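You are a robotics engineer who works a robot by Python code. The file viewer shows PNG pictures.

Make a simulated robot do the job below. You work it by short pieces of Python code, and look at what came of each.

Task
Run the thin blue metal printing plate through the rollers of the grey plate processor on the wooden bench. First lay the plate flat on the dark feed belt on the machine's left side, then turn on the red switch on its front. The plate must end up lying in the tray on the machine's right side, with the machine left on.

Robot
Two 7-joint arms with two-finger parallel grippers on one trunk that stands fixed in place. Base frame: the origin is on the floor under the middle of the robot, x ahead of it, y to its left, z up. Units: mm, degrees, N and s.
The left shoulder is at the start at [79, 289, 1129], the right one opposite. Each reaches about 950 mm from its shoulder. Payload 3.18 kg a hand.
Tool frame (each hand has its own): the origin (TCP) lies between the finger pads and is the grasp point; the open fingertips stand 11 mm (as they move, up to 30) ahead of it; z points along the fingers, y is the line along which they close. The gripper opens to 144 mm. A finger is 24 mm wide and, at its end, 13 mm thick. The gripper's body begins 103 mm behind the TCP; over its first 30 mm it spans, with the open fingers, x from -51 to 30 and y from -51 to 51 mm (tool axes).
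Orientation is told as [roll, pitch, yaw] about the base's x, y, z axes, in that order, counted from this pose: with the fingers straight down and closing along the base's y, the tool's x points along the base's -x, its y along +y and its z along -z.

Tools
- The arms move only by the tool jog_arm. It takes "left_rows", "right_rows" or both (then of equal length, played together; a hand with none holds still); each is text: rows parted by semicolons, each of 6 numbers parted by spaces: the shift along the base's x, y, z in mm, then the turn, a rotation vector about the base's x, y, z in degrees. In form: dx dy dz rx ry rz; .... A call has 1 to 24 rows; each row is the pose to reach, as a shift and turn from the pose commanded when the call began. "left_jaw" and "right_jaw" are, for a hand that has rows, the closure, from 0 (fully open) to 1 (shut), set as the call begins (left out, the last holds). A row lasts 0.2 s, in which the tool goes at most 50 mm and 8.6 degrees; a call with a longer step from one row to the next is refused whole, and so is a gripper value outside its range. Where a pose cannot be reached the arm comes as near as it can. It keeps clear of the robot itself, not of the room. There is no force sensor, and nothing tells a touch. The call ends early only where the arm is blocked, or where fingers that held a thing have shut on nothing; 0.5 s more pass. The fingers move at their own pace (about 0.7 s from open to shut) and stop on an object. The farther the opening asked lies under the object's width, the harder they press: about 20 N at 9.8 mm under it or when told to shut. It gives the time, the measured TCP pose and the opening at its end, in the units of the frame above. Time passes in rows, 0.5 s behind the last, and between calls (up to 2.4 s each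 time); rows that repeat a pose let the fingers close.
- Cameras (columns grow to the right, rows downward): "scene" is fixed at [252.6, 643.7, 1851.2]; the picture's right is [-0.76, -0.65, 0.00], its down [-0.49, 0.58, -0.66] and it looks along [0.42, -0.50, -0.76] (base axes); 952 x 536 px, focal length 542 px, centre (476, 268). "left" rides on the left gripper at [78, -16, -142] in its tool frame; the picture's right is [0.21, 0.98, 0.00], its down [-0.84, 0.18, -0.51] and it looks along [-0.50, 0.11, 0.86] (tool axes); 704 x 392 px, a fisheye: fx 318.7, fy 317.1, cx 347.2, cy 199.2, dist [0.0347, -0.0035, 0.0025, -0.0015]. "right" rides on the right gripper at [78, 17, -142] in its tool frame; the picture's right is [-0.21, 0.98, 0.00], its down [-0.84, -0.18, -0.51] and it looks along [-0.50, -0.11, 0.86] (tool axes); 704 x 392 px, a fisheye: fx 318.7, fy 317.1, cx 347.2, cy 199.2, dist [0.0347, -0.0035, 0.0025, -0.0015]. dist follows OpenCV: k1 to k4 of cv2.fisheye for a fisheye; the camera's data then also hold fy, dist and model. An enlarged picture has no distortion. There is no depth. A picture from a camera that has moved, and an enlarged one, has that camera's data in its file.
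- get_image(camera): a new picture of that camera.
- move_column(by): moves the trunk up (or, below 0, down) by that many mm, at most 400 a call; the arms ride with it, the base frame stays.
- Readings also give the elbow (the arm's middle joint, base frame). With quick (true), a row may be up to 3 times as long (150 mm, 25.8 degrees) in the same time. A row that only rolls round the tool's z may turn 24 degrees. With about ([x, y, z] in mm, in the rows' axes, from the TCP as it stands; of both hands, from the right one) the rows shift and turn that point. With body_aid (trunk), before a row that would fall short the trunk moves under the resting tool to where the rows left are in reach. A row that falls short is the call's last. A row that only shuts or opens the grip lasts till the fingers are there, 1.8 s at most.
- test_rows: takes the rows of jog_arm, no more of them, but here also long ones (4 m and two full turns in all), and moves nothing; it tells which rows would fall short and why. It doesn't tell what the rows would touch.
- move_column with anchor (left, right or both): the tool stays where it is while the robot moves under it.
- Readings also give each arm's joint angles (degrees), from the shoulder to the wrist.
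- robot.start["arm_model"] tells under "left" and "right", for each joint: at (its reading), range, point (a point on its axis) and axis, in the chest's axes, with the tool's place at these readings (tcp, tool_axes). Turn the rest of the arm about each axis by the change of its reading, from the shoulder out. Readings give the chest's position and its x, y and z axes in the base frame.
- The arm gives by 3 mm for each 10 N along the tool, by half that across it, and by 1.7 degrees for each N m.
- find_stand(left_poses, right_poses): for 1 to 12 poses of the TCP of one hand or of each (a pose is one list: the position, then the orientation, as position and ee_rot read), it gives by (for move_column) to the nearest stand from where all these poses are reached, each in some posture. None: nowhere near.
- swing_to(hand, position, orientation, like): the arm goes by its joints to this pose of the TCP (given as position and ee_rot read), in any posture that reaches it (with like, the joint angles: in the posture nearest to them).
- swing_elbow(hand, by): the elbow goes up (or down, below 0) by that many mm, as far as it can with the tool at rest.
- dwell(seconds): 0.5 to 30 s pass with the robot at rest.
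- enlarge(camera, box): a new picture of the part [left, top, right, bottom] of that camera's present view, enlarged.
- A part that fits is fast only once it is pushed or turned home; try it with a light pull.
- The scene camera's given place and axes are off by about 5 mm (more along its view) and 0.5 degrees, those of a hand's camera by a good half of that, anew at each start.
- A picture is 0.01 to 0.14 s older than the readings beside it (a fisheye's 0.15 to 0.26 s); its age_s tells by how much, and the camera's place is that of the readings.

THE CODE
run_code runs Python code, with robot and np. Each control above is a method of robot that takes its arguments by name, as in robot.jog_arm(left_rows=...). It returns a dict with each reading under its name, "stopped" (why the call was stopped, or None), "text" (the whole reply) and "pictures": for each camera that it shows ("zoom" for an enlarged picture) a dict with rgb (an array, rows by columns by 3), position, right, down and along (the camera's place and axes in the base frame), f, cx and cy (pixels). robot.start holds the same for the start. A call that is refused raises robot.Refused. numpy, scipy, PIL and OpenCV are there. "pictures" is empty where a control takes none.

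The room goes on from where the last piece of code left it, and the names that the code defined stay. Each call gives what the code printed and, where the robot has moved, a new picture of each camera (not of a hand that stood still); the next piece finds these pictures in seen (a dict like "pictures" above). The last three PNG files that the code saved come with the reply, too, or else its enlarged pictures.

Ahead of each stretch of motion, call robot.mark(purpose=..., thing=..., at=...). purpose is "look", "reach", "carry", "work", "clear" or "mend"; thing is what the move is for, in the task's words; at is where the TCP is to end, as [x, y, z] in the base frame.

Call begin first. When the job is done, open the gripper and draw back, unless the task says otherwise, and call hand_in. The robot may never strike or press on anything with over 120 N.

Request:
begin()

```text
The code runs in /workdir/runs/start0.
time_s: 0.0
left_position: [386.8, 586.9, 1125.5]
left_ee_rot: [0.0, 0.0, 0.0]
left_width: 143.9
left_joint angles: [25.4, 117.3, -1.2, 100.8, -105.0, 126.1, 144.7]
left_elbow: [58.3, 608.5, 1296.3]
right_position: [384.4, -164.0, 1118.4]
right_ee_rot: [0.0, 0.0, 0.0]
right_width: 143.7
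right_joint angles: [125.6, 37.5, -77.7, 119.2, -102.6, 129.4, -138.5]
right_elbow: [350.2, -487.3, 1277.3]
trunk travel left (down, up): [-211.0, 158.0]
chest position: [59.6, 0.8, 1131.9]
chest axes: [[0.99, -0.0002, -0.1413], [0.0002, 1.0, 0.0], [0.1413, 0.0, 0.99]]
at 0 s; pictures: scene, right, left
```

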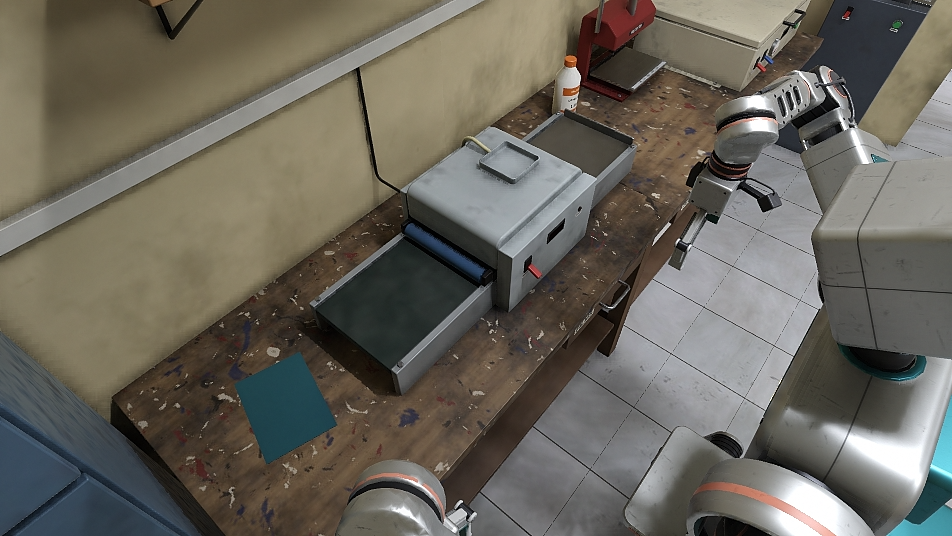

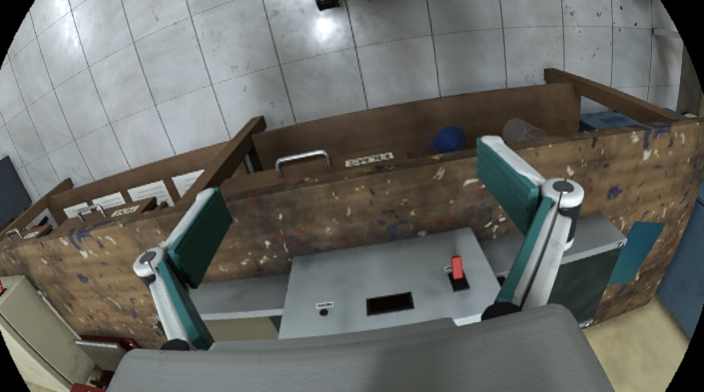

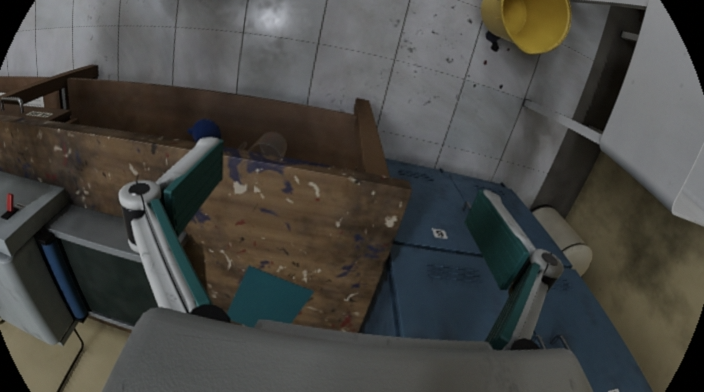

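```python
import json
print(robot.start.keys())
print(robot.start['text'])
print(robot.start['arm_model'])
for k,v in robot.start['pictures'].items():
    print(k,{a:(b if a!='rgb' else b.shape) for a,b in v.items()})
z1=robot.enlarge(camera='scene',box=[200,320,400,480])
z2=robot.enlarge(camera='scene',box=[290,190,530,400])
z3=robot.enlarge(camera='scene',box=[480,190,610,320])
print({a:(b if a!='rgb' else b.shape) for a,b in z1['pictures']['zoom'].items()})
```

```text
dict_keys(['stopped', 'text', 'time_s', 'left_position', 'left_ee_rot', 'left_width', 'left_joint angles', 'left_elbow', 'right_position', 'right_ee_rot', 'right_width', 'right_joint angles', 'right_elbow', 'trunk travel left (down, up)', 'chest position', 'chest axes', 'pictures', 'arm_model'])
time_s: 0.0
left_position: [386.8, 586.9, 1125.5]
left_ee_rot: [0.0, 0.0, 0.0]
left_width: 143.9
left_joint angles: [25.4, 117.3, -1.2, 100.8, -105.0, 126.1, 144.7]
left_elbow: [58.3, 608.5, 1296.3]
right_position: [384.4, -164.0, 1118.4]
right_ee_rot: [0.0, 0.0, 0.0]
right_width: 143.7
right_joint angles: [125.6, 37.5, -77.7, 119.2, -102.6, 129.4, -138.5]
right_elbow: [350.2, -487.3, 1277.3]
trunk travel left (down, up): [-211.0, 158.0]
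chest position: [59.6, 0.8, 1131.9]
chest axes: [[0.99, -0.0002, -0.1413], [0.0002, 1.0, 0.0], [0.1413, 0.0, 0.99]]
{'left': {'at': [25.4, 117.33, -1.21, 100.78, -105.04, 126.11, 144.67], 'range': [[-66.0, 170.0], [-23.0, 147.0], [-147.0, 147.0], [2.0, 144.0], [-164.0, 164.0], [-164.0, 164.0], [-172.0, 172.0]], 'point': [[20.0, 215.6, 0.0], [20.0, 288.6, 0.0], [-1.5, 385.6, 45.3], [-23.2, 612.3, 163.8], [76.3, 622.8, 214.1], [289.3, 587.0, 288.9], [297.0, 586.9, 234.4]], 'axis': [[0.0, -1.0, 0.0], [0.9033, 0.0, 0.4289], [0.1969, -0.8884, -0.4147], [0.3619, 0.459, -0.8114], [-0.9319, 0.1566, -0.327], [-0.5667, 0.7066, 0.4239], [-0.1415, 0.0006, 0.9899]], 'slides': [False, False, False, False, False, False, False], 'tcp': [324.8, 586.8, 40.4], 'tool_axes': [[-0.9899, -0.0003, -0.1415], [-0.0002, 1.0, -0.0006], [0.1415, -0.0006, -0.9899]]}, 'right': {'at': [125.59, 37.53, -77.74, 119.22, -102.57, 129.36, -138.46], 'range': [[-66.0, 170.0], [-23.0, 147.0], [-147.0, 147.0], [2.0, 144.0], [-164.0, 164.0], [-164.0, 164.0], [-172.0, 172.0]], 'point': [[20.0, -215.6, 0.0], [20.0, -288.6, 0.0], [90.4, -355.1, 50.4], [266.0, -486.1, 184.2], [289.1, -386.2, 229.2], [289.1, -163.7, 281.3], [296.8, -163.7, 226.8]], 'axis': [[0.0, -1.0, 0.0], [0.582, 0.0, -0.8132], [0.6449, -0.6092, 0.4615], [-0.6739, -0.1684, 0.7194], [-0.0002, 0.9737, 0.2278], [-0.4976, 0.6484, -0.5762], [0.1414, 0.0002, -0.99]], 'slides': [False, False, False, False, False, False, False], 'tcp': [324.6, -163.7, 32.8], 'tool_axes': [[-0.9899, 0.0003, -0.1414], [0.0003, 1.0, 0.0002], [0.1414, 0.0002, -0.99]]}}
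scene {'position': array([ 252.6,  643.7, 1851.2]), 'right': array([-0.7641, -0.6451,  0.    ]), 'down': array([-0.4875,  0.5774, -0.655 ]), 'along': array([ 0.4225, -0.5004, -0.7557]), 'f': 541.7, 'cx': 476.0, 'cy': 268.0, 'age_s': 0.043, 'rgb': (536, 952, 3)}
right {'position': array([ 308.7, -147.3, 1260.6]), 'right': array([0.2094, 0.9779, 0.    ]), 'down': array([ 0.8418, -0.1803,  0.5087]), 'along': array([ 0.4975, -0.1066, -0.8609]), 'f': 318.7, 'cx': 347.2, 'cy': 199.2, 'fy': 317.1, 'dist': array([ 0.0347, -0.0035,  0.0025, -0.0015]), 'model': 'fisheye', 'age_s': 0.224, 'rgb': (392, 704, 3)}
left {'position': array([ 309.9,  570.5, 1267.2]), 'right': array([-2.086e-01,  9.780e-01,  1.000e-04]), 'down': array([0.8428, 0.1798, 0.5073]), 'along': array([ 0.4962,  0.106 , -0.8617]), 'f': 318.7, 'cx': 347.2, 'cy': 199.2, 'fy': 317.1, 'dist': array([ 0.0347, -0.0035,  0.0025, -0.0015]), 'model': 'fisheye', 'age_s': 0.25, 'rgb': (392, 704, 3)}
{'position': array([ 252.6,  643.7, 1851.2]), 'right': array([-0.7641, -0.6451,  0.    ]), 'down': array([-0.4875,  0.5774, -0.655 ]), 'along': array([ 0.4225, -0.5004, -0.7557]), 'f': 1814.9, 'cx': 1065.6, 'cy': -174.2, 'age_s': 0.043, 'rgb': (536, 952, 3)}
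at 0 s; pictures: 002_zoom.png, 003_zoom.png, 004_zoom.png
```

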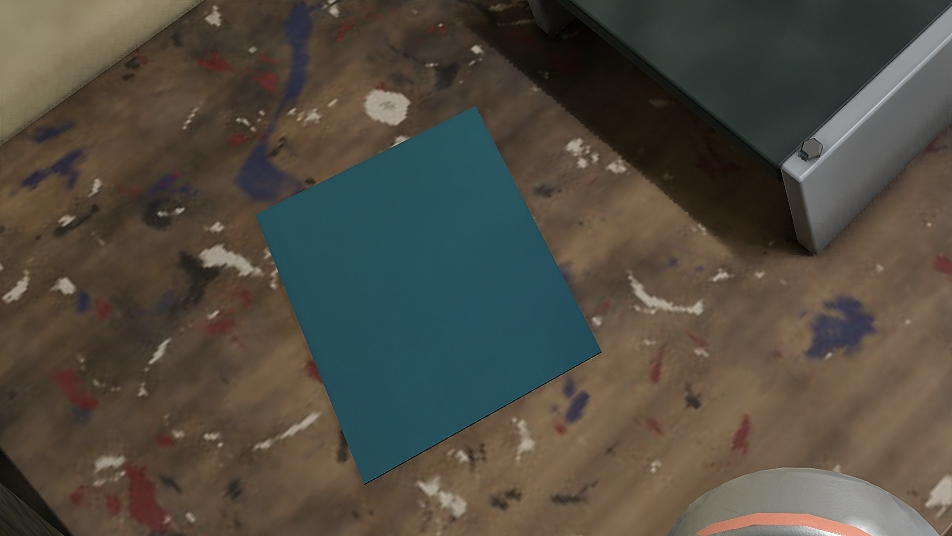

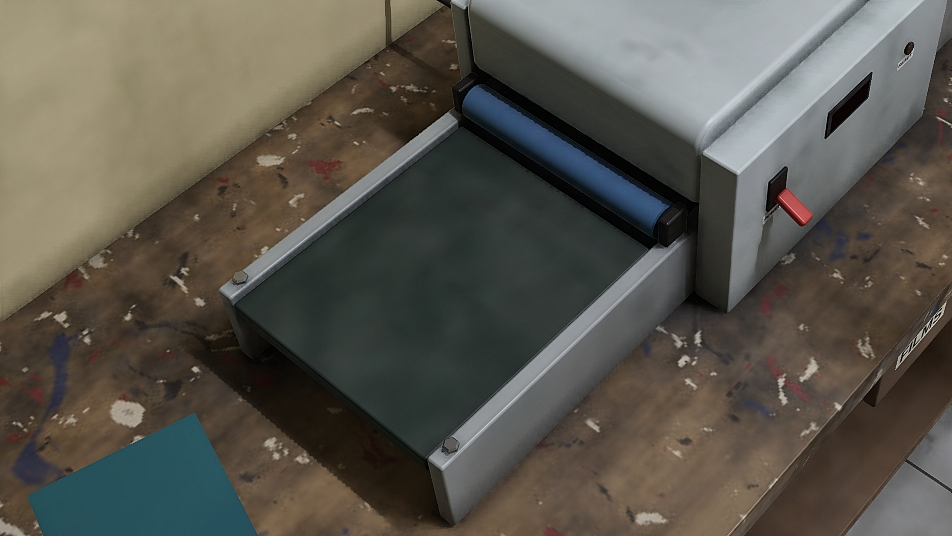

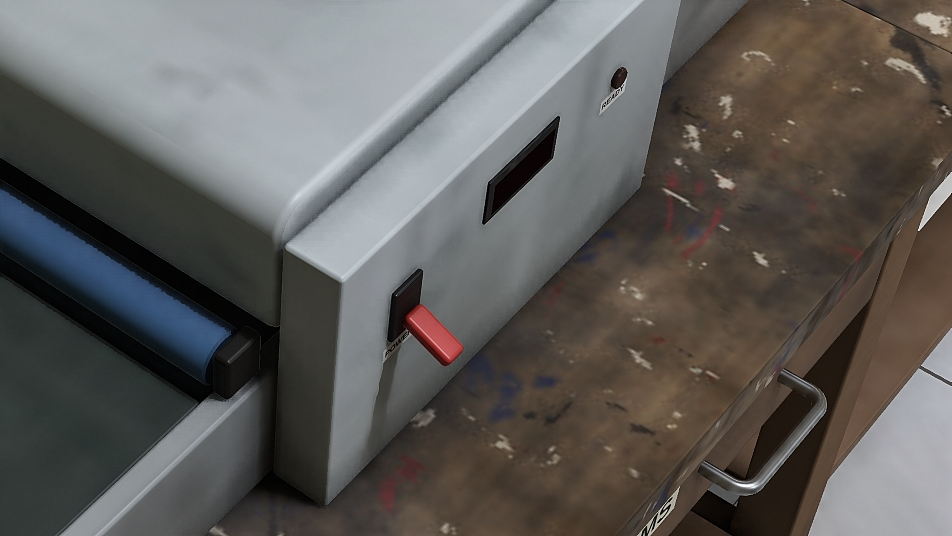

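```python
import cv2
from PIL import Image
np.set_printoptions(precision=1,suppress=True)
def ray(c,u,v):
    if c.get('model')=='fisheye':
        K=np.array([[c['f'],0,c['cx']],[0,c['fy'],c['cy']],[0,0,1]])
        p=cv2.fisheye.undistortPoints(np.array([[[u,v]]],float),K,np.array(c['dist']))[0,0]
        x,y=p
    else:
        x=(u-c['cx'])/c['f'];y=(v-c['cy'])/c['f']
    d=x*np.array(c['right'])+y*np.array(c['down'])+np.array(c['along'])
    return np.array(c['position'],float),d/np.linalg.norm(d)
def onz(c,u,v,z):
    o,d=ray(c,u,v);return o+d*(z-o[2])/d[2]
def tri(*obs):
    A=np.zeros((3,3));b=np.zeros(3);rs=[]
    for c,u,v in obs:
        o,d=ray(c,u,v);M=np.eye(3)-np.outer(d,d);A+=M;b+=M@o;rs.append((o,M))
    p=np.linalg.solve(A,b)
    return p,np.array([np.linalg.norm(M@(p-o)) for o,M in rs])
def proj(c,P):
    P=np.atleast_2d(np.array(P,float))-np.array(c['position'])
    Q=np.stack([P@c['right'],P@c['down'],P@c['along']],1)
    if c.get('model')=='fisheye':
        r=np.hypot(Q[:,0],Q[:,1]);th=np.arctan2(r,Q[:,2]);k=c['dist']
        td=th*(1+k[0]*th**2+k[1]*th**4+k[2]*th**6+k[3]*th**8)
        return np.stack([c['cx']+c['f']*td*Q[:,0]/r,c['cy']+c['fy']*td*Q[:,1]/r],1)
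    return np.stack([c['cx']+c['f']*Q[:,0]/Q[:,2],c['cy']+c['f']*Q[:,1]/Q[:,2]],1)
S0=robot.start['pictures']
Z1,Z2,Z3=[z['pictures']['zoom'] for z in (z1,z2,z3)]
ZL=robot.enlarge(camera='left',box=[190,150,430,340])['pictures']['zoom']
ZR=robot.enlarge(camera='right',box=[540,130,704,320])['pictures']['zoom']
ZR2=robot.enlarge(camera='right',box=[280,200,520,330])['pictures']['zoom']
print(ZL['rgb'].shape)
```

```text
(704, 704, 3)
at 0 s; pictures: 005_zoom.png, 006_zoom.png, 007_zoom.png
```

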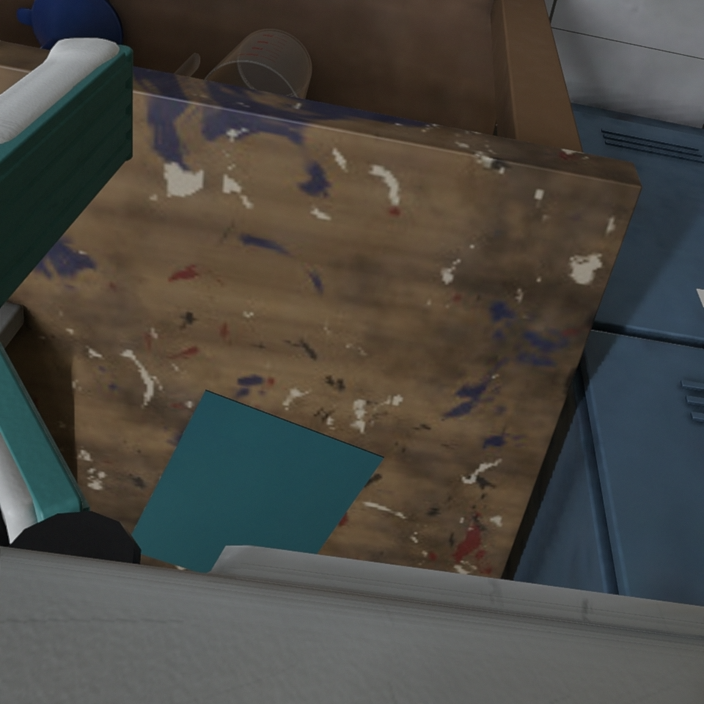

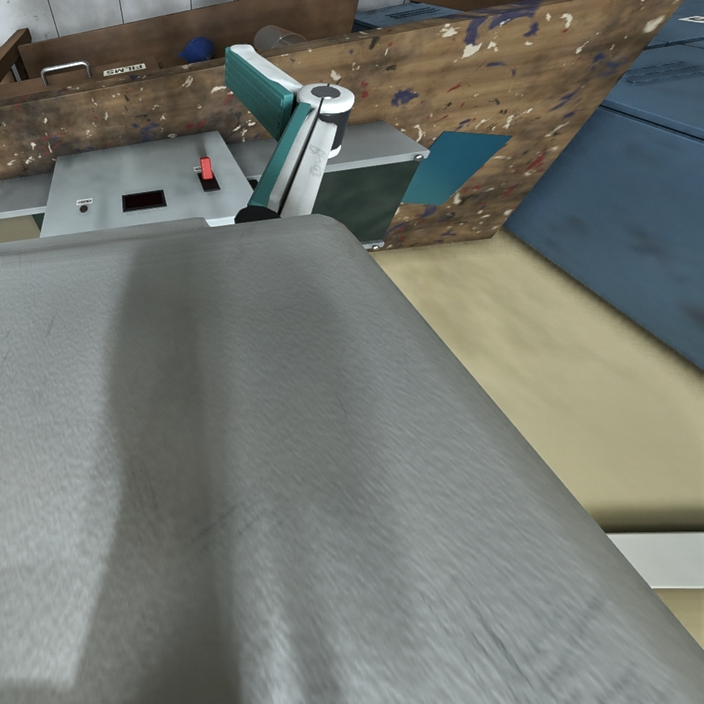

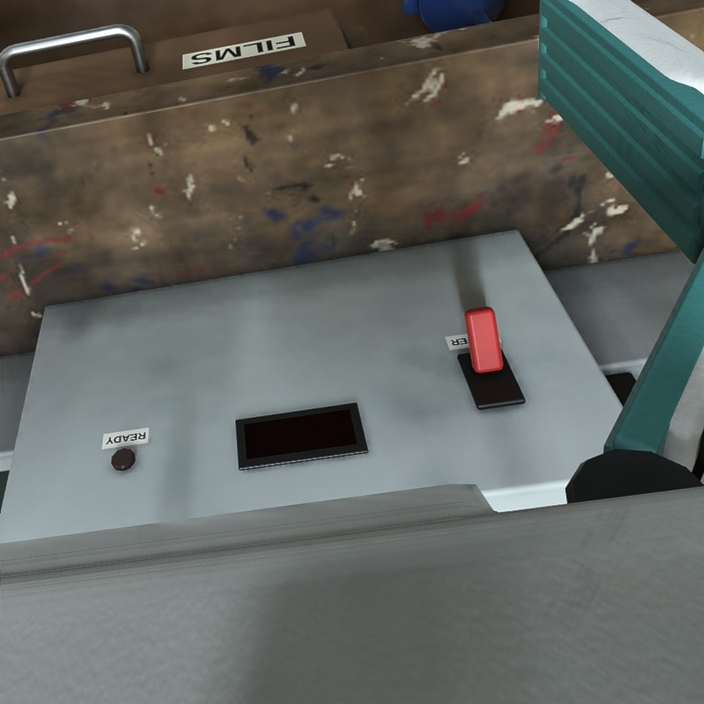

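```python
print('near-right',tri((Z1,601,351),(ZL,206,390),(ZR,443,131)))
print('near-left',tri((Z1,364,484),(ZL,384,457),(ZR,512,136)))
print('near-right SL',tri((Z1,601,351),(ZL,206,390)))
print('near-left SL',tri((Z1,364,484),(ZL,384,457)))
print('near-right LR',tri((ZL,206,390),(ZR,443,131)))
print('near-left LR',tri((ZL,384,457),(ZR,512,136)))
print('mach bottom left',tri((Z3,326,506),(ZR2,518,230)))
print('mach bottom right',tri((Z3,641,187),(ZR2,45,306)))
print('lamp',tri((Z3,620,77),(ZR2,123,460)))
print('disp TL',tri((Z3,489,183),(ZR2,368,451)))
print('disp BL',tri((Z3,484,224),(ZR2,358,403)))
print('disp TR',tri((Z3,559,117),(ZR2,239,468)))
print('switch plate TL',tri((Z3,394,295),(ZR2,525,402)))
print('switch plate TR',tri((Z3,423,269),(ZR2,478,408)))
print('switch tip topL',tri((Z3,447,361),(ZR2,494,310)))
print('switch tip topR',tri((Z3,462,346),(ZR2,466,313)))
print('switch root topL',tri((Z3,406,317),(ZR2,502,368)))
print('switch root topR',tri((Z3,421,304),(ZR2,473,372)))
print('bolt near',tri((Z1,810,148),(ZR,417.5,157)))
print('bolt far',tri((Z2,240,277),(ZR,375,246)))
```

```text
near-right (array([784.5, 460.1, 793.7]), array([4.6, 4.7, 1.1]))
near-left (array([826.9, 604.1, 794.5]), array([4.8, 5.4, 1.5]))
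near-right SL (array([792. , 457.8, 782.6]), array([4.1, 4.1]))
near-left SL (array([828.7, 604.1, 791. ]), array([5., 5.]))
near-right LR (array([785.9, 463.6, 791.1]), array([1.8, 1.8]))
near-left LR (array([829.8, 608.9, 791. ]), array([2.1, 2.1]))
mach bottom left (array([686.6,   7. , 799.6]), array([2.7, 2.7]))
mach bottom right (array([ 691.3, -337.7,  790.7]), array([3.1, 3.1]))
lamp (array([ 688.1, -266.2,  943.2]), array([2.1, 2.1]))
disp TL (array([ 687.2, -128. ,  961.6]), array([2.2, 2.2]))
disp BL (array([ 686.2, -127.4,  929.3]), array([2.5, 2.5]))
disp TR (array([ 688.4, -199. ,  959.6]), array([2.1, 2.1]))
switch plate TL (array([685.2, -39.3, 945.9]), array([2.1, 2.1]))
switch plate TR (array([684.4, -64.5, 946.1]), array([2.1, 2.1]))
switch tip topL (array([649.3, -44.3, 911.7]), array([3.2, 3.2]))
switch tip topR (array([649.8, -59.4, 910.2]), array([3.3, 3.3]))
switch root topL (array([679.4, -45.1, 926. ]), array([2.8, 2.8]))
switch root topR (array([680.5, -60.4, 923.8]), array([2., 2.]))
bolt near (array([736.2, 308.4, 895.6]), array([2.4, 2.4]))
bolt far (array([997. , 308.1, 894. ]), array([2.3, 2.3]))
at 0 s; pictures: none, as the robot has not moved
```

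```python
zb=793
print('plate',[onz(Z1,*p,zb) for p in [(601,351),(364,484),(256,215),(475,107)]])
print('plate L',[onz(ZL,*p,zb) for p in [(206,390),(384,457)]])
print('edge L',[onz(ZL,*p,zb) for p in [(135,91),(400,141),(641,186),(580,370),(503,575)]])
print('edge R',[onz(ZR2,*p,zb) for p in [(0,139),(300,84),(535,40)]])
def ortho(c,z,x0,x1,y0,y1,s=1.0):
    xs=np.arange(x1,x0,-s);ys=np.arange(y1,y0,-s)
    X,Y=np.meshgrid(xs,ys,indexing='ij')
    P=np.stack([X.ravel(),Y.ravel(),np.full(X.size,z)],1)
    uv=proj(c,P).reshape(X.shape+(2,)).astype(np.float32)
    return cv2.remap(c['rgb'],uv[...,0],uv[...,1],cv2.INTER_LINEAR)
a=ortho(S0['scene'],zb,400,1200,-100,900);b=ortho(S0['left'],zb,400,1200,-100,900)
Image.fromarray(a).save('oa.png');Image.fromarray(b).save('ob.png')
```

```text
plate [array([786.6, 455.4, 793. ]), array([829.1, 599.4, 793. ]), array([1030.5,  538.8,  793. ]), array([987.9, 395.6, 793. ])]
plate L [array([781.5, 464.3, 793. ]), array([824.5, 608.7, 793. ])]
edge L [array([543.1, 409.5, 793. ]), array([542.7, 574.3, 793. ]), array([542. , 734.2, 793. ]), array([702.6, 738.4, 793. ]), array([950.3, 737. , 793. ])]
edge R [array([ 542.8, -321.4,  793. ]), array([ 544.4, -123.8,  793. ]), array([545. ,  20.9, 793. ])]
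at 0 s; pictures: oa.png, ob.png
```

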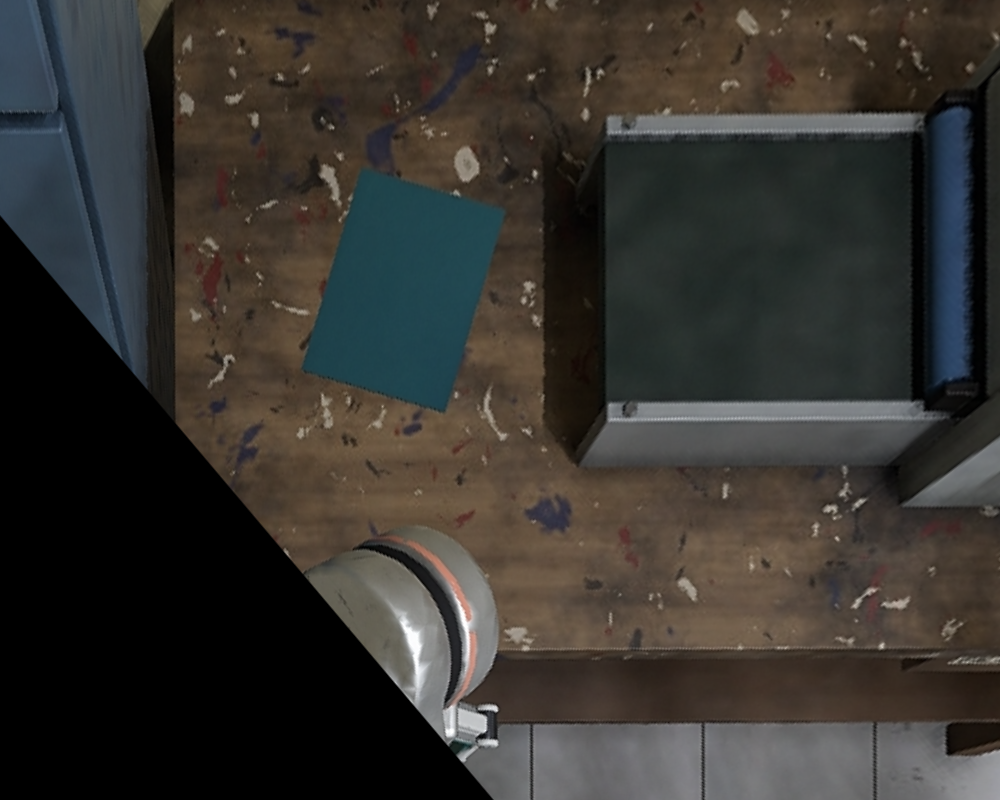

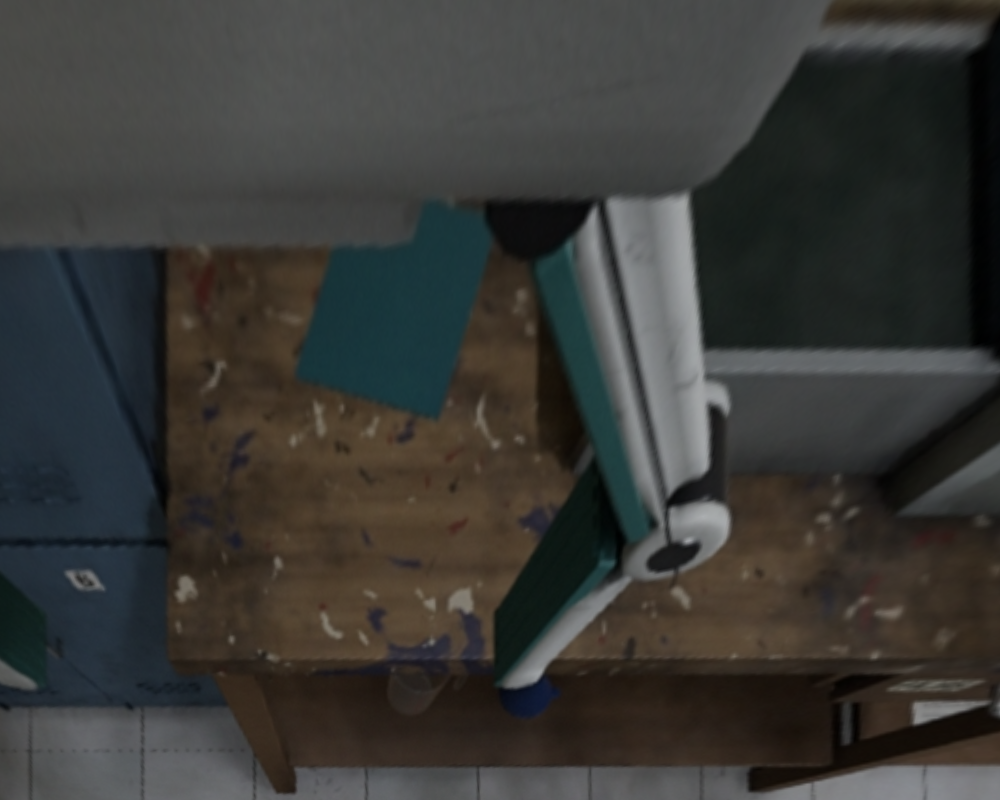

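```python
Z4=robot.enlarge(camera='scene',box=[295,280,425,400])['pictures']['zoom']
Z5=robot.enlarge(camera='scene',box=[500,95,660,215])['pictures']['zoom']
ZL2=robot.enlarge(camera='left',box=[10,180,200,340])['pictures']['zoom']
L0=S0['left']
print('locker floor line',[onz(L0,*p,0) for p in [(387,160),(440,168),(505,183)]])
```

```text
locker floor line [array([809.6, 853.9,   0. ]), array([ 793.4, 1099.1,    0. ]), array([ 791.3, 1453. ,    0. ])]
at 0 s; pictures: 008_zoom.png, 009_zoom.png, 010_zoom.png
```

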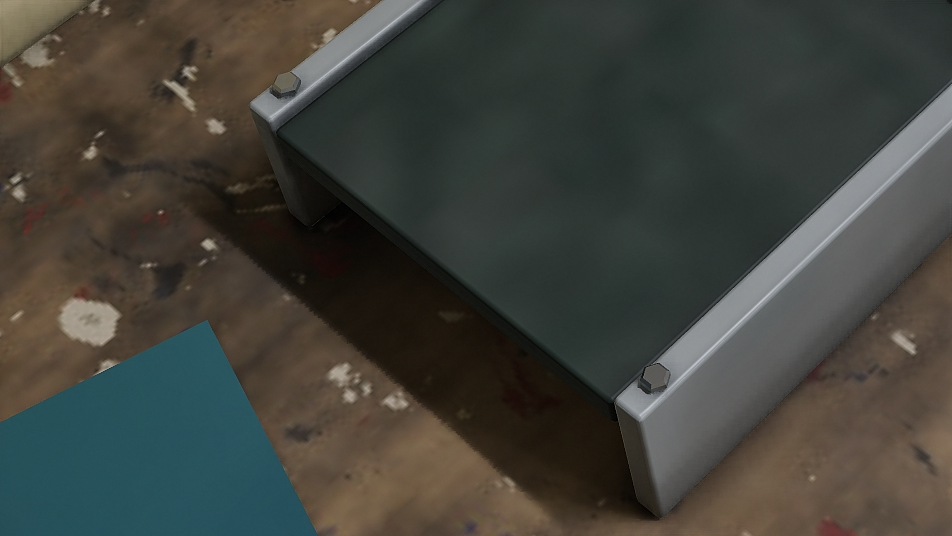

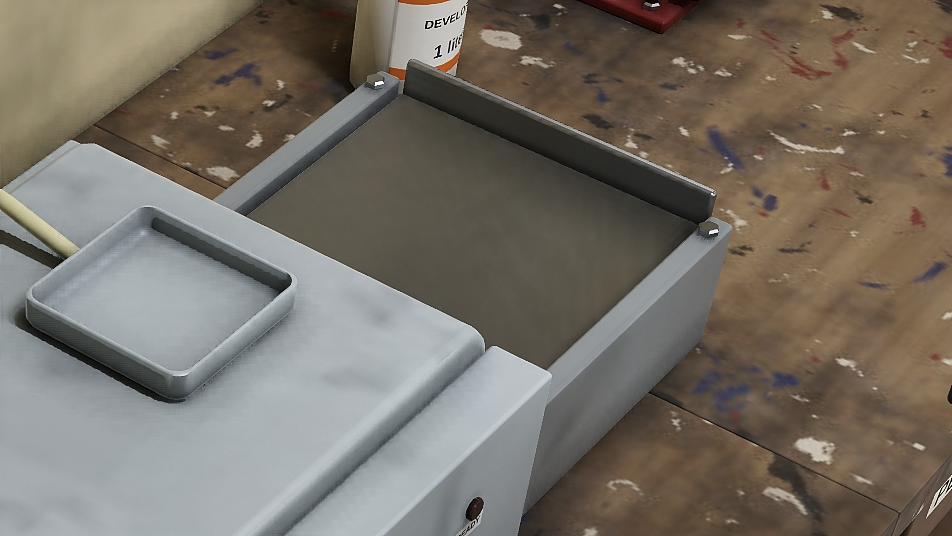

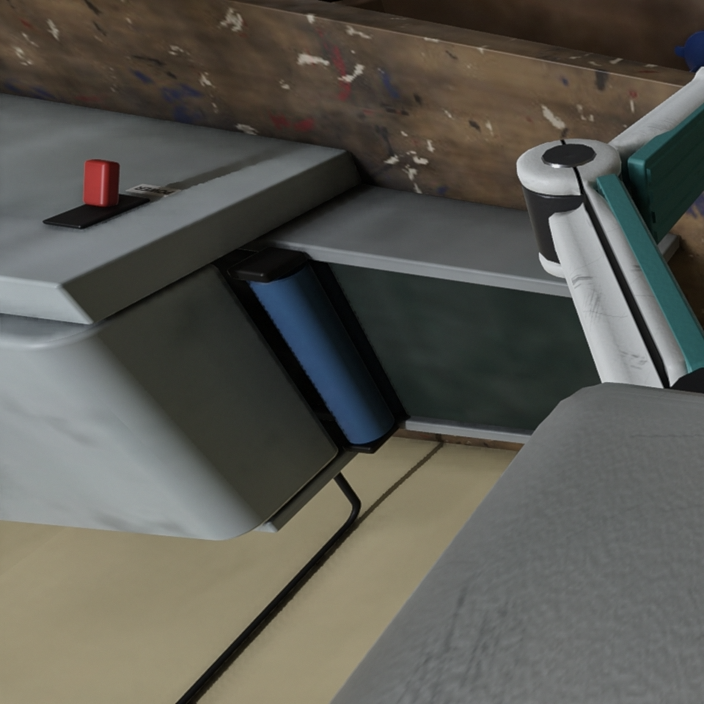

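```python
from scipy.spatial.transform import Rotation as Rot
def onplane(c,u,v,ax,val):
    o,d=ray(c,u,v);return o+d*(val-o[ax])/d[ax]
b1=onz(Z4,659,519,zb);b2=onz(Z4,309,227,zb);b3=onz(Z4,639,501,zb)
print(b1,b2,b3)
print('rail top near',onplane(Z4,638,420,0,b1[0]),onplane(Z4,638,420,1,b1[1]))
print('rail top far inner',onplane(Z4,272,124,0,b2[0]),onplane(Z4,272,124,1,b2[1]))
print('belt far corner',onplane(Z4,279,131,0,b2[0]),onplane(Z4,444,0,0,b2[0]),onplane(Z4,436,0,0,b2[0]))
print('belt lower edge',onplane(Z4,450,268,1,b2[1]),onplane(Z4,450,284,1,b2[1]))
R0=np.diag([-1.,1,-1])
def Rtool(rpy): return Rot.from_euler('xyz',rpy,degrees=True).as_matrix()@R0
def rpy_of(R): return Rot.from_matrix(R@R0.T).as_euler('xyz',degrees=True)
print(Rtool([0,-45,0]))
for name,poses in {'press45':[[875,510,815,0,-45,-17]],'press30':[[880,508,820,0,-30,-17]],'press15':[[887,505,822,0,-15,-17]],'press0':[[895,503,823,0,0,-17]],
   'grasp':[[490,540,795,0,-88,20]],'place45':[[850,335,886,0,-88,-45]],'place60':[[860,335,886,0,-88,-60]],'place90':[[867,335,886,0,-88,-90]]}.items():
    print(name,robot.find_stand(left_poses=poses)['text'])
```

```text
[732.4 324.8 793. ] [993.5 324.6 793. ] [746.6 324.3 793. ]
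rail top near [732.4 324.4 886.2] [731.8 324.8 887.4]
rail top far inner [993.5 323.7 882.4] [991.5 324.6 885.1]
belt far corner [993.5 321.5 874.4] [993.5 212.2 876.4] [993.5 216.7 880.6]
belt lower edge [859.1 324.6 885.9] [863.8 324.6 867.5]
[[-0.7  0.   0.7]
 [ 0.   1.   0. ]
 [-0.7  0.  -0.7]]
press45 by: -200.0
press30 by: -200.0
press15 by: None
press0 by: None
grasp by: 0.0
place45 by: -200.0
place60 by: -200.0
place90 by: None
at 0 s; pictures: scene
```

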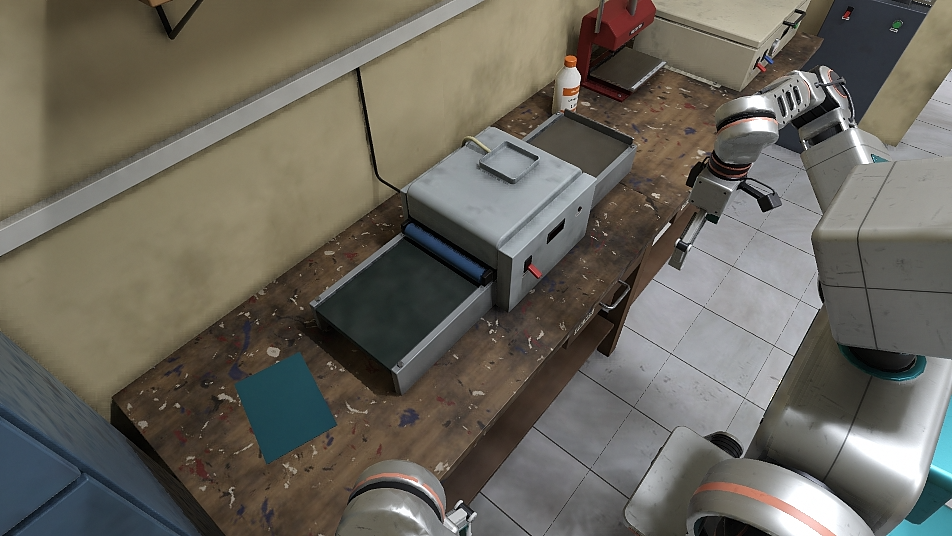

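```python
from scipy.optimize import least_squares
AM=robot.start['arm_model']
def fk(hand,q,chest):
    m=AM[hand];R=np.eye(3);t=np.zeros(3);pts=[]
    for i in range(7):
        p=np.array(m['point'][i]);a=np.array(m['axis'][i]);a=a/np.linalg.norm(a)
        pts.append(R@p+t)
        Ri=Rot.from_rotvec(a*np.radians(q[i]-m['at'][i])).as_matrix()
        t=t+R@(p-Ri@p);R=R@Ri
    TA=Rot.from_matrix(np.array(m['tool_axes']).T).as_matrix()
    cp,cR=chest
    return cp+cR@(R@np.array(m['tcp'])+t),cR@R@TA,np.array([cp+cR@p for p in pts])
def chest_of(r): return np.array(r['chest position']),Rot.from_matrix(np.array(r['chest axes']).T).as_matrix()
CH0=chest_of(robot.start)
p,R,pts=fk('left',robot.start['left_joint angles'],CH0)
print(p,np.round(R,3).tolist(),pts)
print(np.linalg.norm(np.diff(pts,axis=0),axis=1))
def ik(hand,P,Rt,q0,chest,w=0.02):
    rg=np.array(AM[hand]['range']);q0=np.clip(np.array(q0,float),rg[:,0]+1,rg[:,1]-1)
    def f(q):
        p,R,_=fk(hand,q,chest)
        return np.r_[p-P,np.degrees(Rot.from_matrix(R@Rt.T).as_rotvec())*4,w*(q-q0)]
    s=least_squares(f,q0,bounds=(rg[:,0],rg[:,1]))
    return s.x,np.linalg.norm(s.fun[:6])
for name,poses in {'p45':[[850,520,815,0,-45,0]],'p55':[[850,520,815,0,-55,0]],'p60':[[850,520,815,0,-60,0]],'p45b':[[830,520,815,0,-45,0]],
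   'place30':[[830,335,886,0,-88,-30]],'place45':[[820,335,886,0,-88,-45]],'place45b':[[800,335,886,0,-88,-45]],'place75':[[860,335,886,0,-88,-75]],
   'all':[[875,510,815,0,-40,-10],[560,510,815,0,-40,-10],[490,540,795,0,-88,20],[850,335,886,0,-88,-55]]}.items():
    print(name,robot.find_stand(left_poses=poses)['text'])
```

```text
[ 387.   587.2 1125.8] [[-1.0, 0.0, 0.0], [0.0, 1.0, -0.002], [-0.0, -0.002, -1.0]] [[  79.4  216.4 1129.1]
 [  79.5  289.4 1129.1]
 [  64.6  386.4 1176.9]
 [  59.9  613.2 1297.2]
 [ 165.6  623.6 1332.9]
 [ 387.   587.7 1376.9]
 [ 386.9  587.5 1321.8]]
[ 73.  109.2 256.7 112.  228.6  55. ]
p45 by: -200.0
p55 by: -100.0
p60 by: -100.0
p45b by: -100.0
place30 by: -100.0
place45 by: -100.0
place45b by: -100.0
place75 by: -200.0
all by: -100.0
at 0 s; pictures: scene
```

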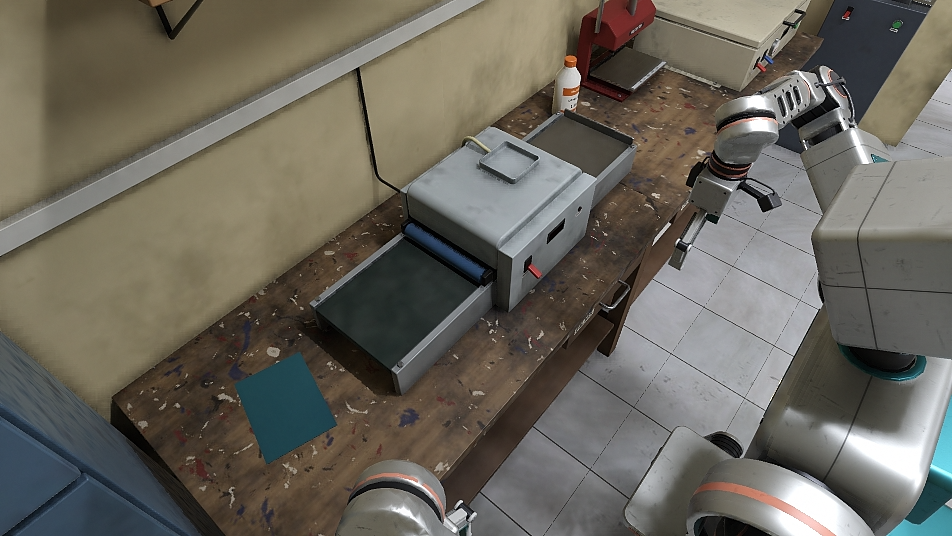

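```python
import time
def Rpinch(yaw,pitch=0,side=1):
    # fingers along yaw, tilted down by pitch; side=+1: camera (tool x) on the hand's left
    y,p=np.radians([yaw,pitch])
    z=np.array([np.cos(y)*np.cos(p),np.sin(y)*np.cos(p),-np.sin(p)])
    x=side*np.array([-np.sin(y),np.cos(y),0])
    return np.stack([x,np.cross(z,x),z],1)
t=time.time()
for x in range(900,1250,30):
    print(x,[robot.find_stand(left_poses=[[x,330,z,0,-88,0]])['by'] for z in (800,950,1100)])
print(time.time()-t)
for side in (1,-1):
    g=[500,540,795,*rpy_of(Rpinch(20,0,side))];pl=[850,335,886,*rpy_of(Rpinch(-55,0,side))]
    print(side,np.array(g),robot.find_stand(left_poses=[g])['by'],robot.find_stand(left_poses=[pl])['by'],robot.find_stand(left_poses=[g,pl])['by'],robot.find_stand(left_poses=[g,[880,508,820,0,-30,-17]])['by'])
```

```text
900 [-100.0, -100.0, -100.0]
930 [-200.0, -100.0, -100.0]
960 [-200.0, -200.0, -200.0]
990 [-200.0, -200.0, -200.0]
1020 [-200.0, -200.0, -200.0]
1050 [-200.0, -200.0, -200.0]
1080 [-200.0, -200.0, -200.0]
1110 [None, -200.0, None]
1140 [None, None, None]
1170 [None, None, None]
1200 [None, None, None]
1230 [None, None, None]
3.9018256664276123
1 [500. 540. 795.  90.   0. -70.] 0.0 -200.0 -100.0 None
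-1 [500. 540. 795. -90.   0. 110.] 0.0 -200.0 -100.0 None
at 0 s; pictures: scene
```

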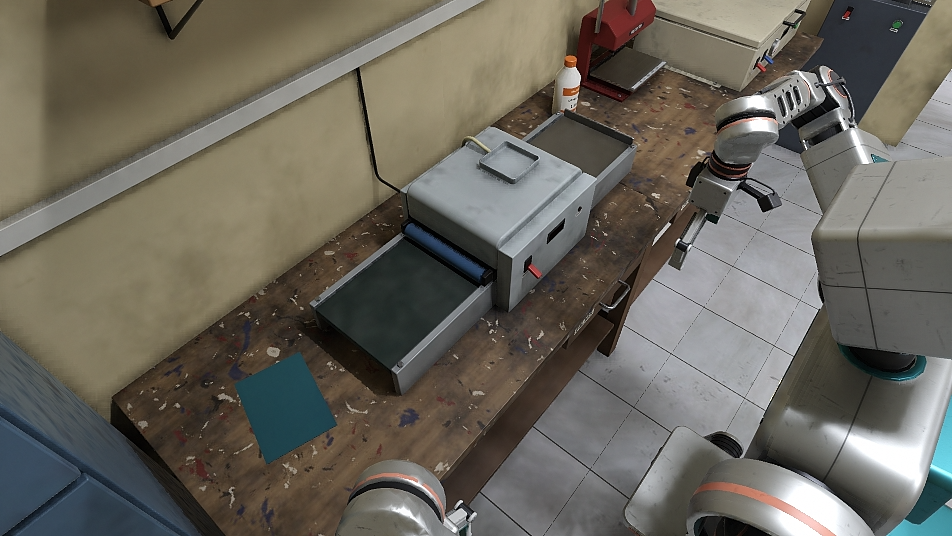

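```python
g=[500,540,795,*rpy_of(Rpinch(20,0,1))]
def edge(z,extra,ok):
    lo,hi=700,1250
    for _ in range(8):
        m=(lo+hi)/2
        b=robot.find_stand(left_poses=extra+[[m,330,z,0,-88,0]])['by']
        if ok(b): lo=m
        else: hi=m
    return lo
for z in (750,900,1050,1200):
    print(z,'with g',edge(z,[g],lambda b:b is not None),'with g at 0',edge(z,[g],lambda b:b is not None and b>=0),'any',edge(z,[],lambda b:b is not None),'0',edge(z,[],lambda b:b is not None and b>=0),'-100',edge(z,[],lambda b:b is not None and b>=-100))
print(robot.test_rows(left_rows='300 -100 -100 0 -45 0; 700 -250 -100 0 -88 0')['text'])
```

```text
750 with g 1002.9296875 with g at 0 762.3046875 any 1097.4609375 0 758.0078125 -100 891.2109375
900 with g 1048.046875 with g at 0 854.6875 any 1116.796875 0 850.390625 -100 947.0703125
1050 with g 1056.640625 with g at 0 893.359375 any 1101.7578125 0 891.2109375 -100 955.6640625
1200 with g 1030.859375 with g at 0 893.359375 any 1048.046875 0 891.2109375 -100 925.5859375
left hand would fall short: row 1, 2 (row 1: joint 2, 7 at its end (1 is at the shoulder); short by 49.0 mm and 7.0 degrees; the last pose is in reach with the trunk moved by -200.0 mm; with body_aid the robot looks for a place from which the rows are in reach)
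at 0 s; pictures: scene
```

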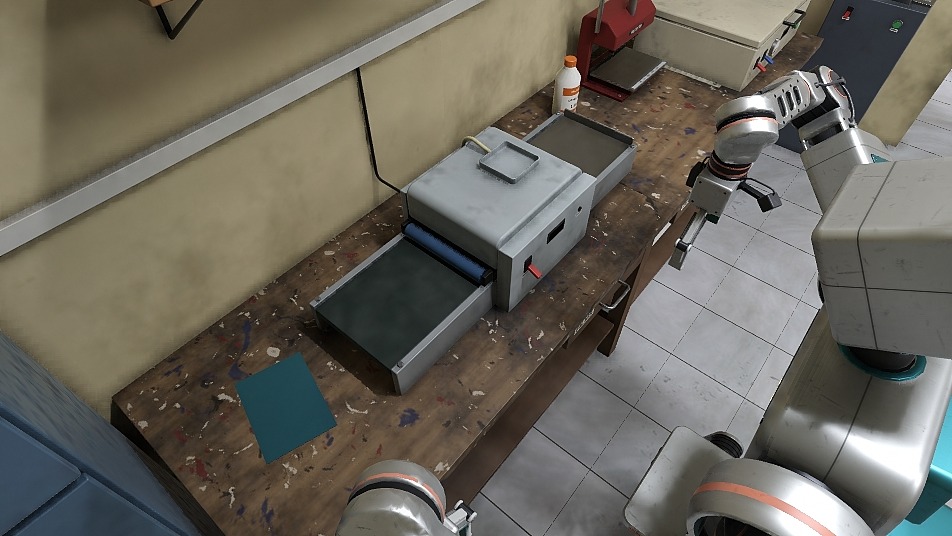

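```python
for z in (800,900,1000): print('grey thing at left',z,[onz(L0,*p,z) for p in [(600,147),(672,213),(648,2)]])
print('wall foot',[onz(L0,*p,0) for p in [(533,205),(575,100),(607,10)]])
def chest_guess(by,pitch):
    R=Rot.from_euler('y',pitch,degrees=True).as_matrix()
    sh=np.array([79.4-0.6*by,0.8,1129+by]);return sh-R@[20,0,0],R
from scipy.spatial.transform import Slerp
def simpath(hand,wps,q,chest,n=8,verbose=True):
    rg=np.array(AM[hand]['range']);mid=rg.mean(1)
    q=np.array(q,float)
    for (na,Pa,Ra),(nb,Pb,Rb) in zip(wps[:-1],wps[1:]):
        sl=Slerp([0,1],Rot.from_matrix([Ra,Rb]));worst=0
        for s in np.linspace(0,1,n+1)[1:]:
            q,e=ik(hand,np.array(Pa)*(1-s)+np.array(Pb)*s,sl(s).as_matrix(),q+0.05*(mid-q),chest);worst=max(worst,e)
        if verbose: print(nb,'err %.1f'%worst,q,'elbow',fk(hand,q,chest)[2][3])
    return q
for pitch in (12,22):
  for side in (1,-1):
    print('pitch',pitch,'side',side)
    wps=[('s',[387,587,1025],R0),('over',[800,520,900],Rtool([0,-40,0])),('press',[865,505,822],Rtool([0,-40,0])),('drag',[560,580,822],Rtool([0,-40,0])),
     ('up',[480,580,880],Rtool([0,-50,0])),('pre',[420,560,795],Rpinch(20,0,side)),('grasp',[490,580,795],Rpinch(20,0,side)),('lift',[520,580,910],Rpinch(15,0,side)),('place',[840,345,882],Rpinch(-53,0,side))]
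    simpath('left',wps,robot.start['left_joint angles'],chest_guess(-100,pitch))
```

```text
grey thing at left 800 [array([ 365.3, 1074.4,  800. ]), array([ 441.9, 1474.2,  800. ]), array([  67.2, 1065.9,  800. ])]
grey thing at left 900 [array([353.4, 966.5, 900. ]), array([ 413.6, 1280.7,  900. ]), array([119.1, 959.9, 900. ])]
grey thing at left 1000 [array([ 341.6,  858.7, 1000. ]), array([ 385.4, 1087.3, 1000. ]), array([ 171.1,  853.8, 1000. ])]
wall foot [array([ 872.2, 1680.5,    0. ]), array([ 295.5, 1646.4,    0. ]), array([-171.1, 1659.2,    0. ])]
pitch 12 side 1
over err 26.9 [ -66.   116.2   84.8   78.7 -111.1   70.6  172. ] elbow [ 324.7  602.2 1065.4]
press err 28.7 [-43.2 147.   11.3  71.7 -36.2  18.7 172. ] elbow [ 410.4  482.5 1179.8]
drag err 0.0 [  9.1 134.2 -38.1 123.   -9.1  -2.7 133.7] elbow [ 176.   563.8 1267.5]
up err 0.0 [ 42.8 137.5 -62.6 135.    7.7  -1.1 102.7] elbow [  23.8  556.  1250.5]
pre err 27.8 [ 119.2  147.  -147.   140.   -64.9  -34.5   39.4] elbow [-135.7  501.9  916.7]
grasp err 10.8 [ 137.4  147.  -147.   134.6  -38.1  -25.2    6.6] elbow [-86.7 501.9 836.1]
lift err 3.8 [ 124.7  130.2 -128.1  141.7  -16.7  -36.5   10.9] elbow [-52.7 583.2 927.8]
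place err 0.1 [ 112.    48.5 -137.9   65.2 -109.6  -64.3  156.4] elbow [ 396.4  548.1 1050.6]
pitch 12 side -1
over err 26.9 [ -66.   116.2   84.8   78.7 -111.1   70.6  172. ] elbow [ 324.7  602.2 1065.4]
press err 28.7 [-43.2 147.   11.3  71.7 -36.2  18.7 172. ] elbow [ 410.4  482.5 1179.8]
drag err 0.0 [  9.1 134.2 -38.1 123.   -9.1  -2.7 133.7] elbow [ 176.   563.8 1267.5]
up err 0.0 [ 42.8 137.5 -62.6 135.    7.7  -1.1 102.7] elbow [  23.8  556.  1250.5]
pre err 52.1 [ 125.8  147.  -140.2  144.   -17.3  -30.7  172. ] elbow [-120.4  504.4  888.4]
grasp err 47.3 [ 140.1  147.  -147.   135.9  -23.1  -28.   172. ] elbow [-77.2 501.9 825.6]
lift err 12.0 [ 140.5  139.8 -132.7  141.7    5.4  -31.8  158.5] elbow [-53.3 541.8 848.4]
place err 24.9 [ 109.2   50.2 -131.7   65.1   31.    61.8  124.5] elbow [ 390.7  554.3 1039.9]
pitch 22 side 1
over err 22.0 [ -66.   116.3   99.3   80.  -120.2   76.5  172. ] elbow [ 328.1  602.1 1040.6]
press err 24.8 [ -66.   127.4   85.5   63.2 -106.8   59.5  172. ] elbow [ 384.9  559.9 1035.1]
drag err 39.1 [   1.3   58.5   41.4  123.  -144.1   95.5  161.4] elbow [100.3 610.6 859.4]
up err 0.0 [  -7.8   45.5   65.1  135.  -138.2   99.7  152.6] elbow [ 34.2 569.1 818.8]
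pre err 27.8 [   9.   -23.    69.4  139.6 -121.1   62.2   13.3] elbow [ 72.1 174.1 688.9]
grasp err 0.0 [   7.3  -11.5   54.7  134.1 -131.    47.6   30. ] elbow [ 65.4 241.7 674.4]
lift err 0.0 [  12.8    6.4   54.   141.7 -148.6   63.6   53.4] elbow [100.1 355.  671.7]
place err 0.0 [ 62.6  31.7  -5.1  65.1 -91.1  74.7  -2.4] elbow [365.5 478.4 813. ]
pitch 22 side -1
over err 22.0 [ -66.   116.3   99.3   80.  -120.2   76.5  172. ] elbow [ 328.1  602.1 1040.6]
press err 24.8 [ -66.   127.4   85.5   63.2 -106.8   59.5  172. ] elbow [ 384.9  559.9 1035.1]
drag err 39.1 [   1.3   58.5   41.4  123.  -144.1   95.5  161.4] elbow [100.3 610.6 859.4]
up err 0.0 [  -7.8   45.5   65.1  135.  -138.2   99.7  152.6] elbow [ 34.2 569.1 818.8]
pre err 0.0 [  56.7  -23.   110.7  139.6 -155.   120.7  153.4] elbow [327.6 174.1 737.8]
grasp err 0.0 [  62.4  -23.   102.6  134.1 -161.2  111.3  154.1] elbow [359.1 175.2 760.3]
lift err 19.8 [  57.3  -15.4   84.4  139.4 -164.   111.4  172. ] elbow [349.5 222.9 737.6]
place err 18.1 [  69.4    7.7   35.3   65.1 -147.   109.8  162.7] elbow [420.5 355.9 805.2]
at 0 s; pictures: none, as the robot has not moved
```

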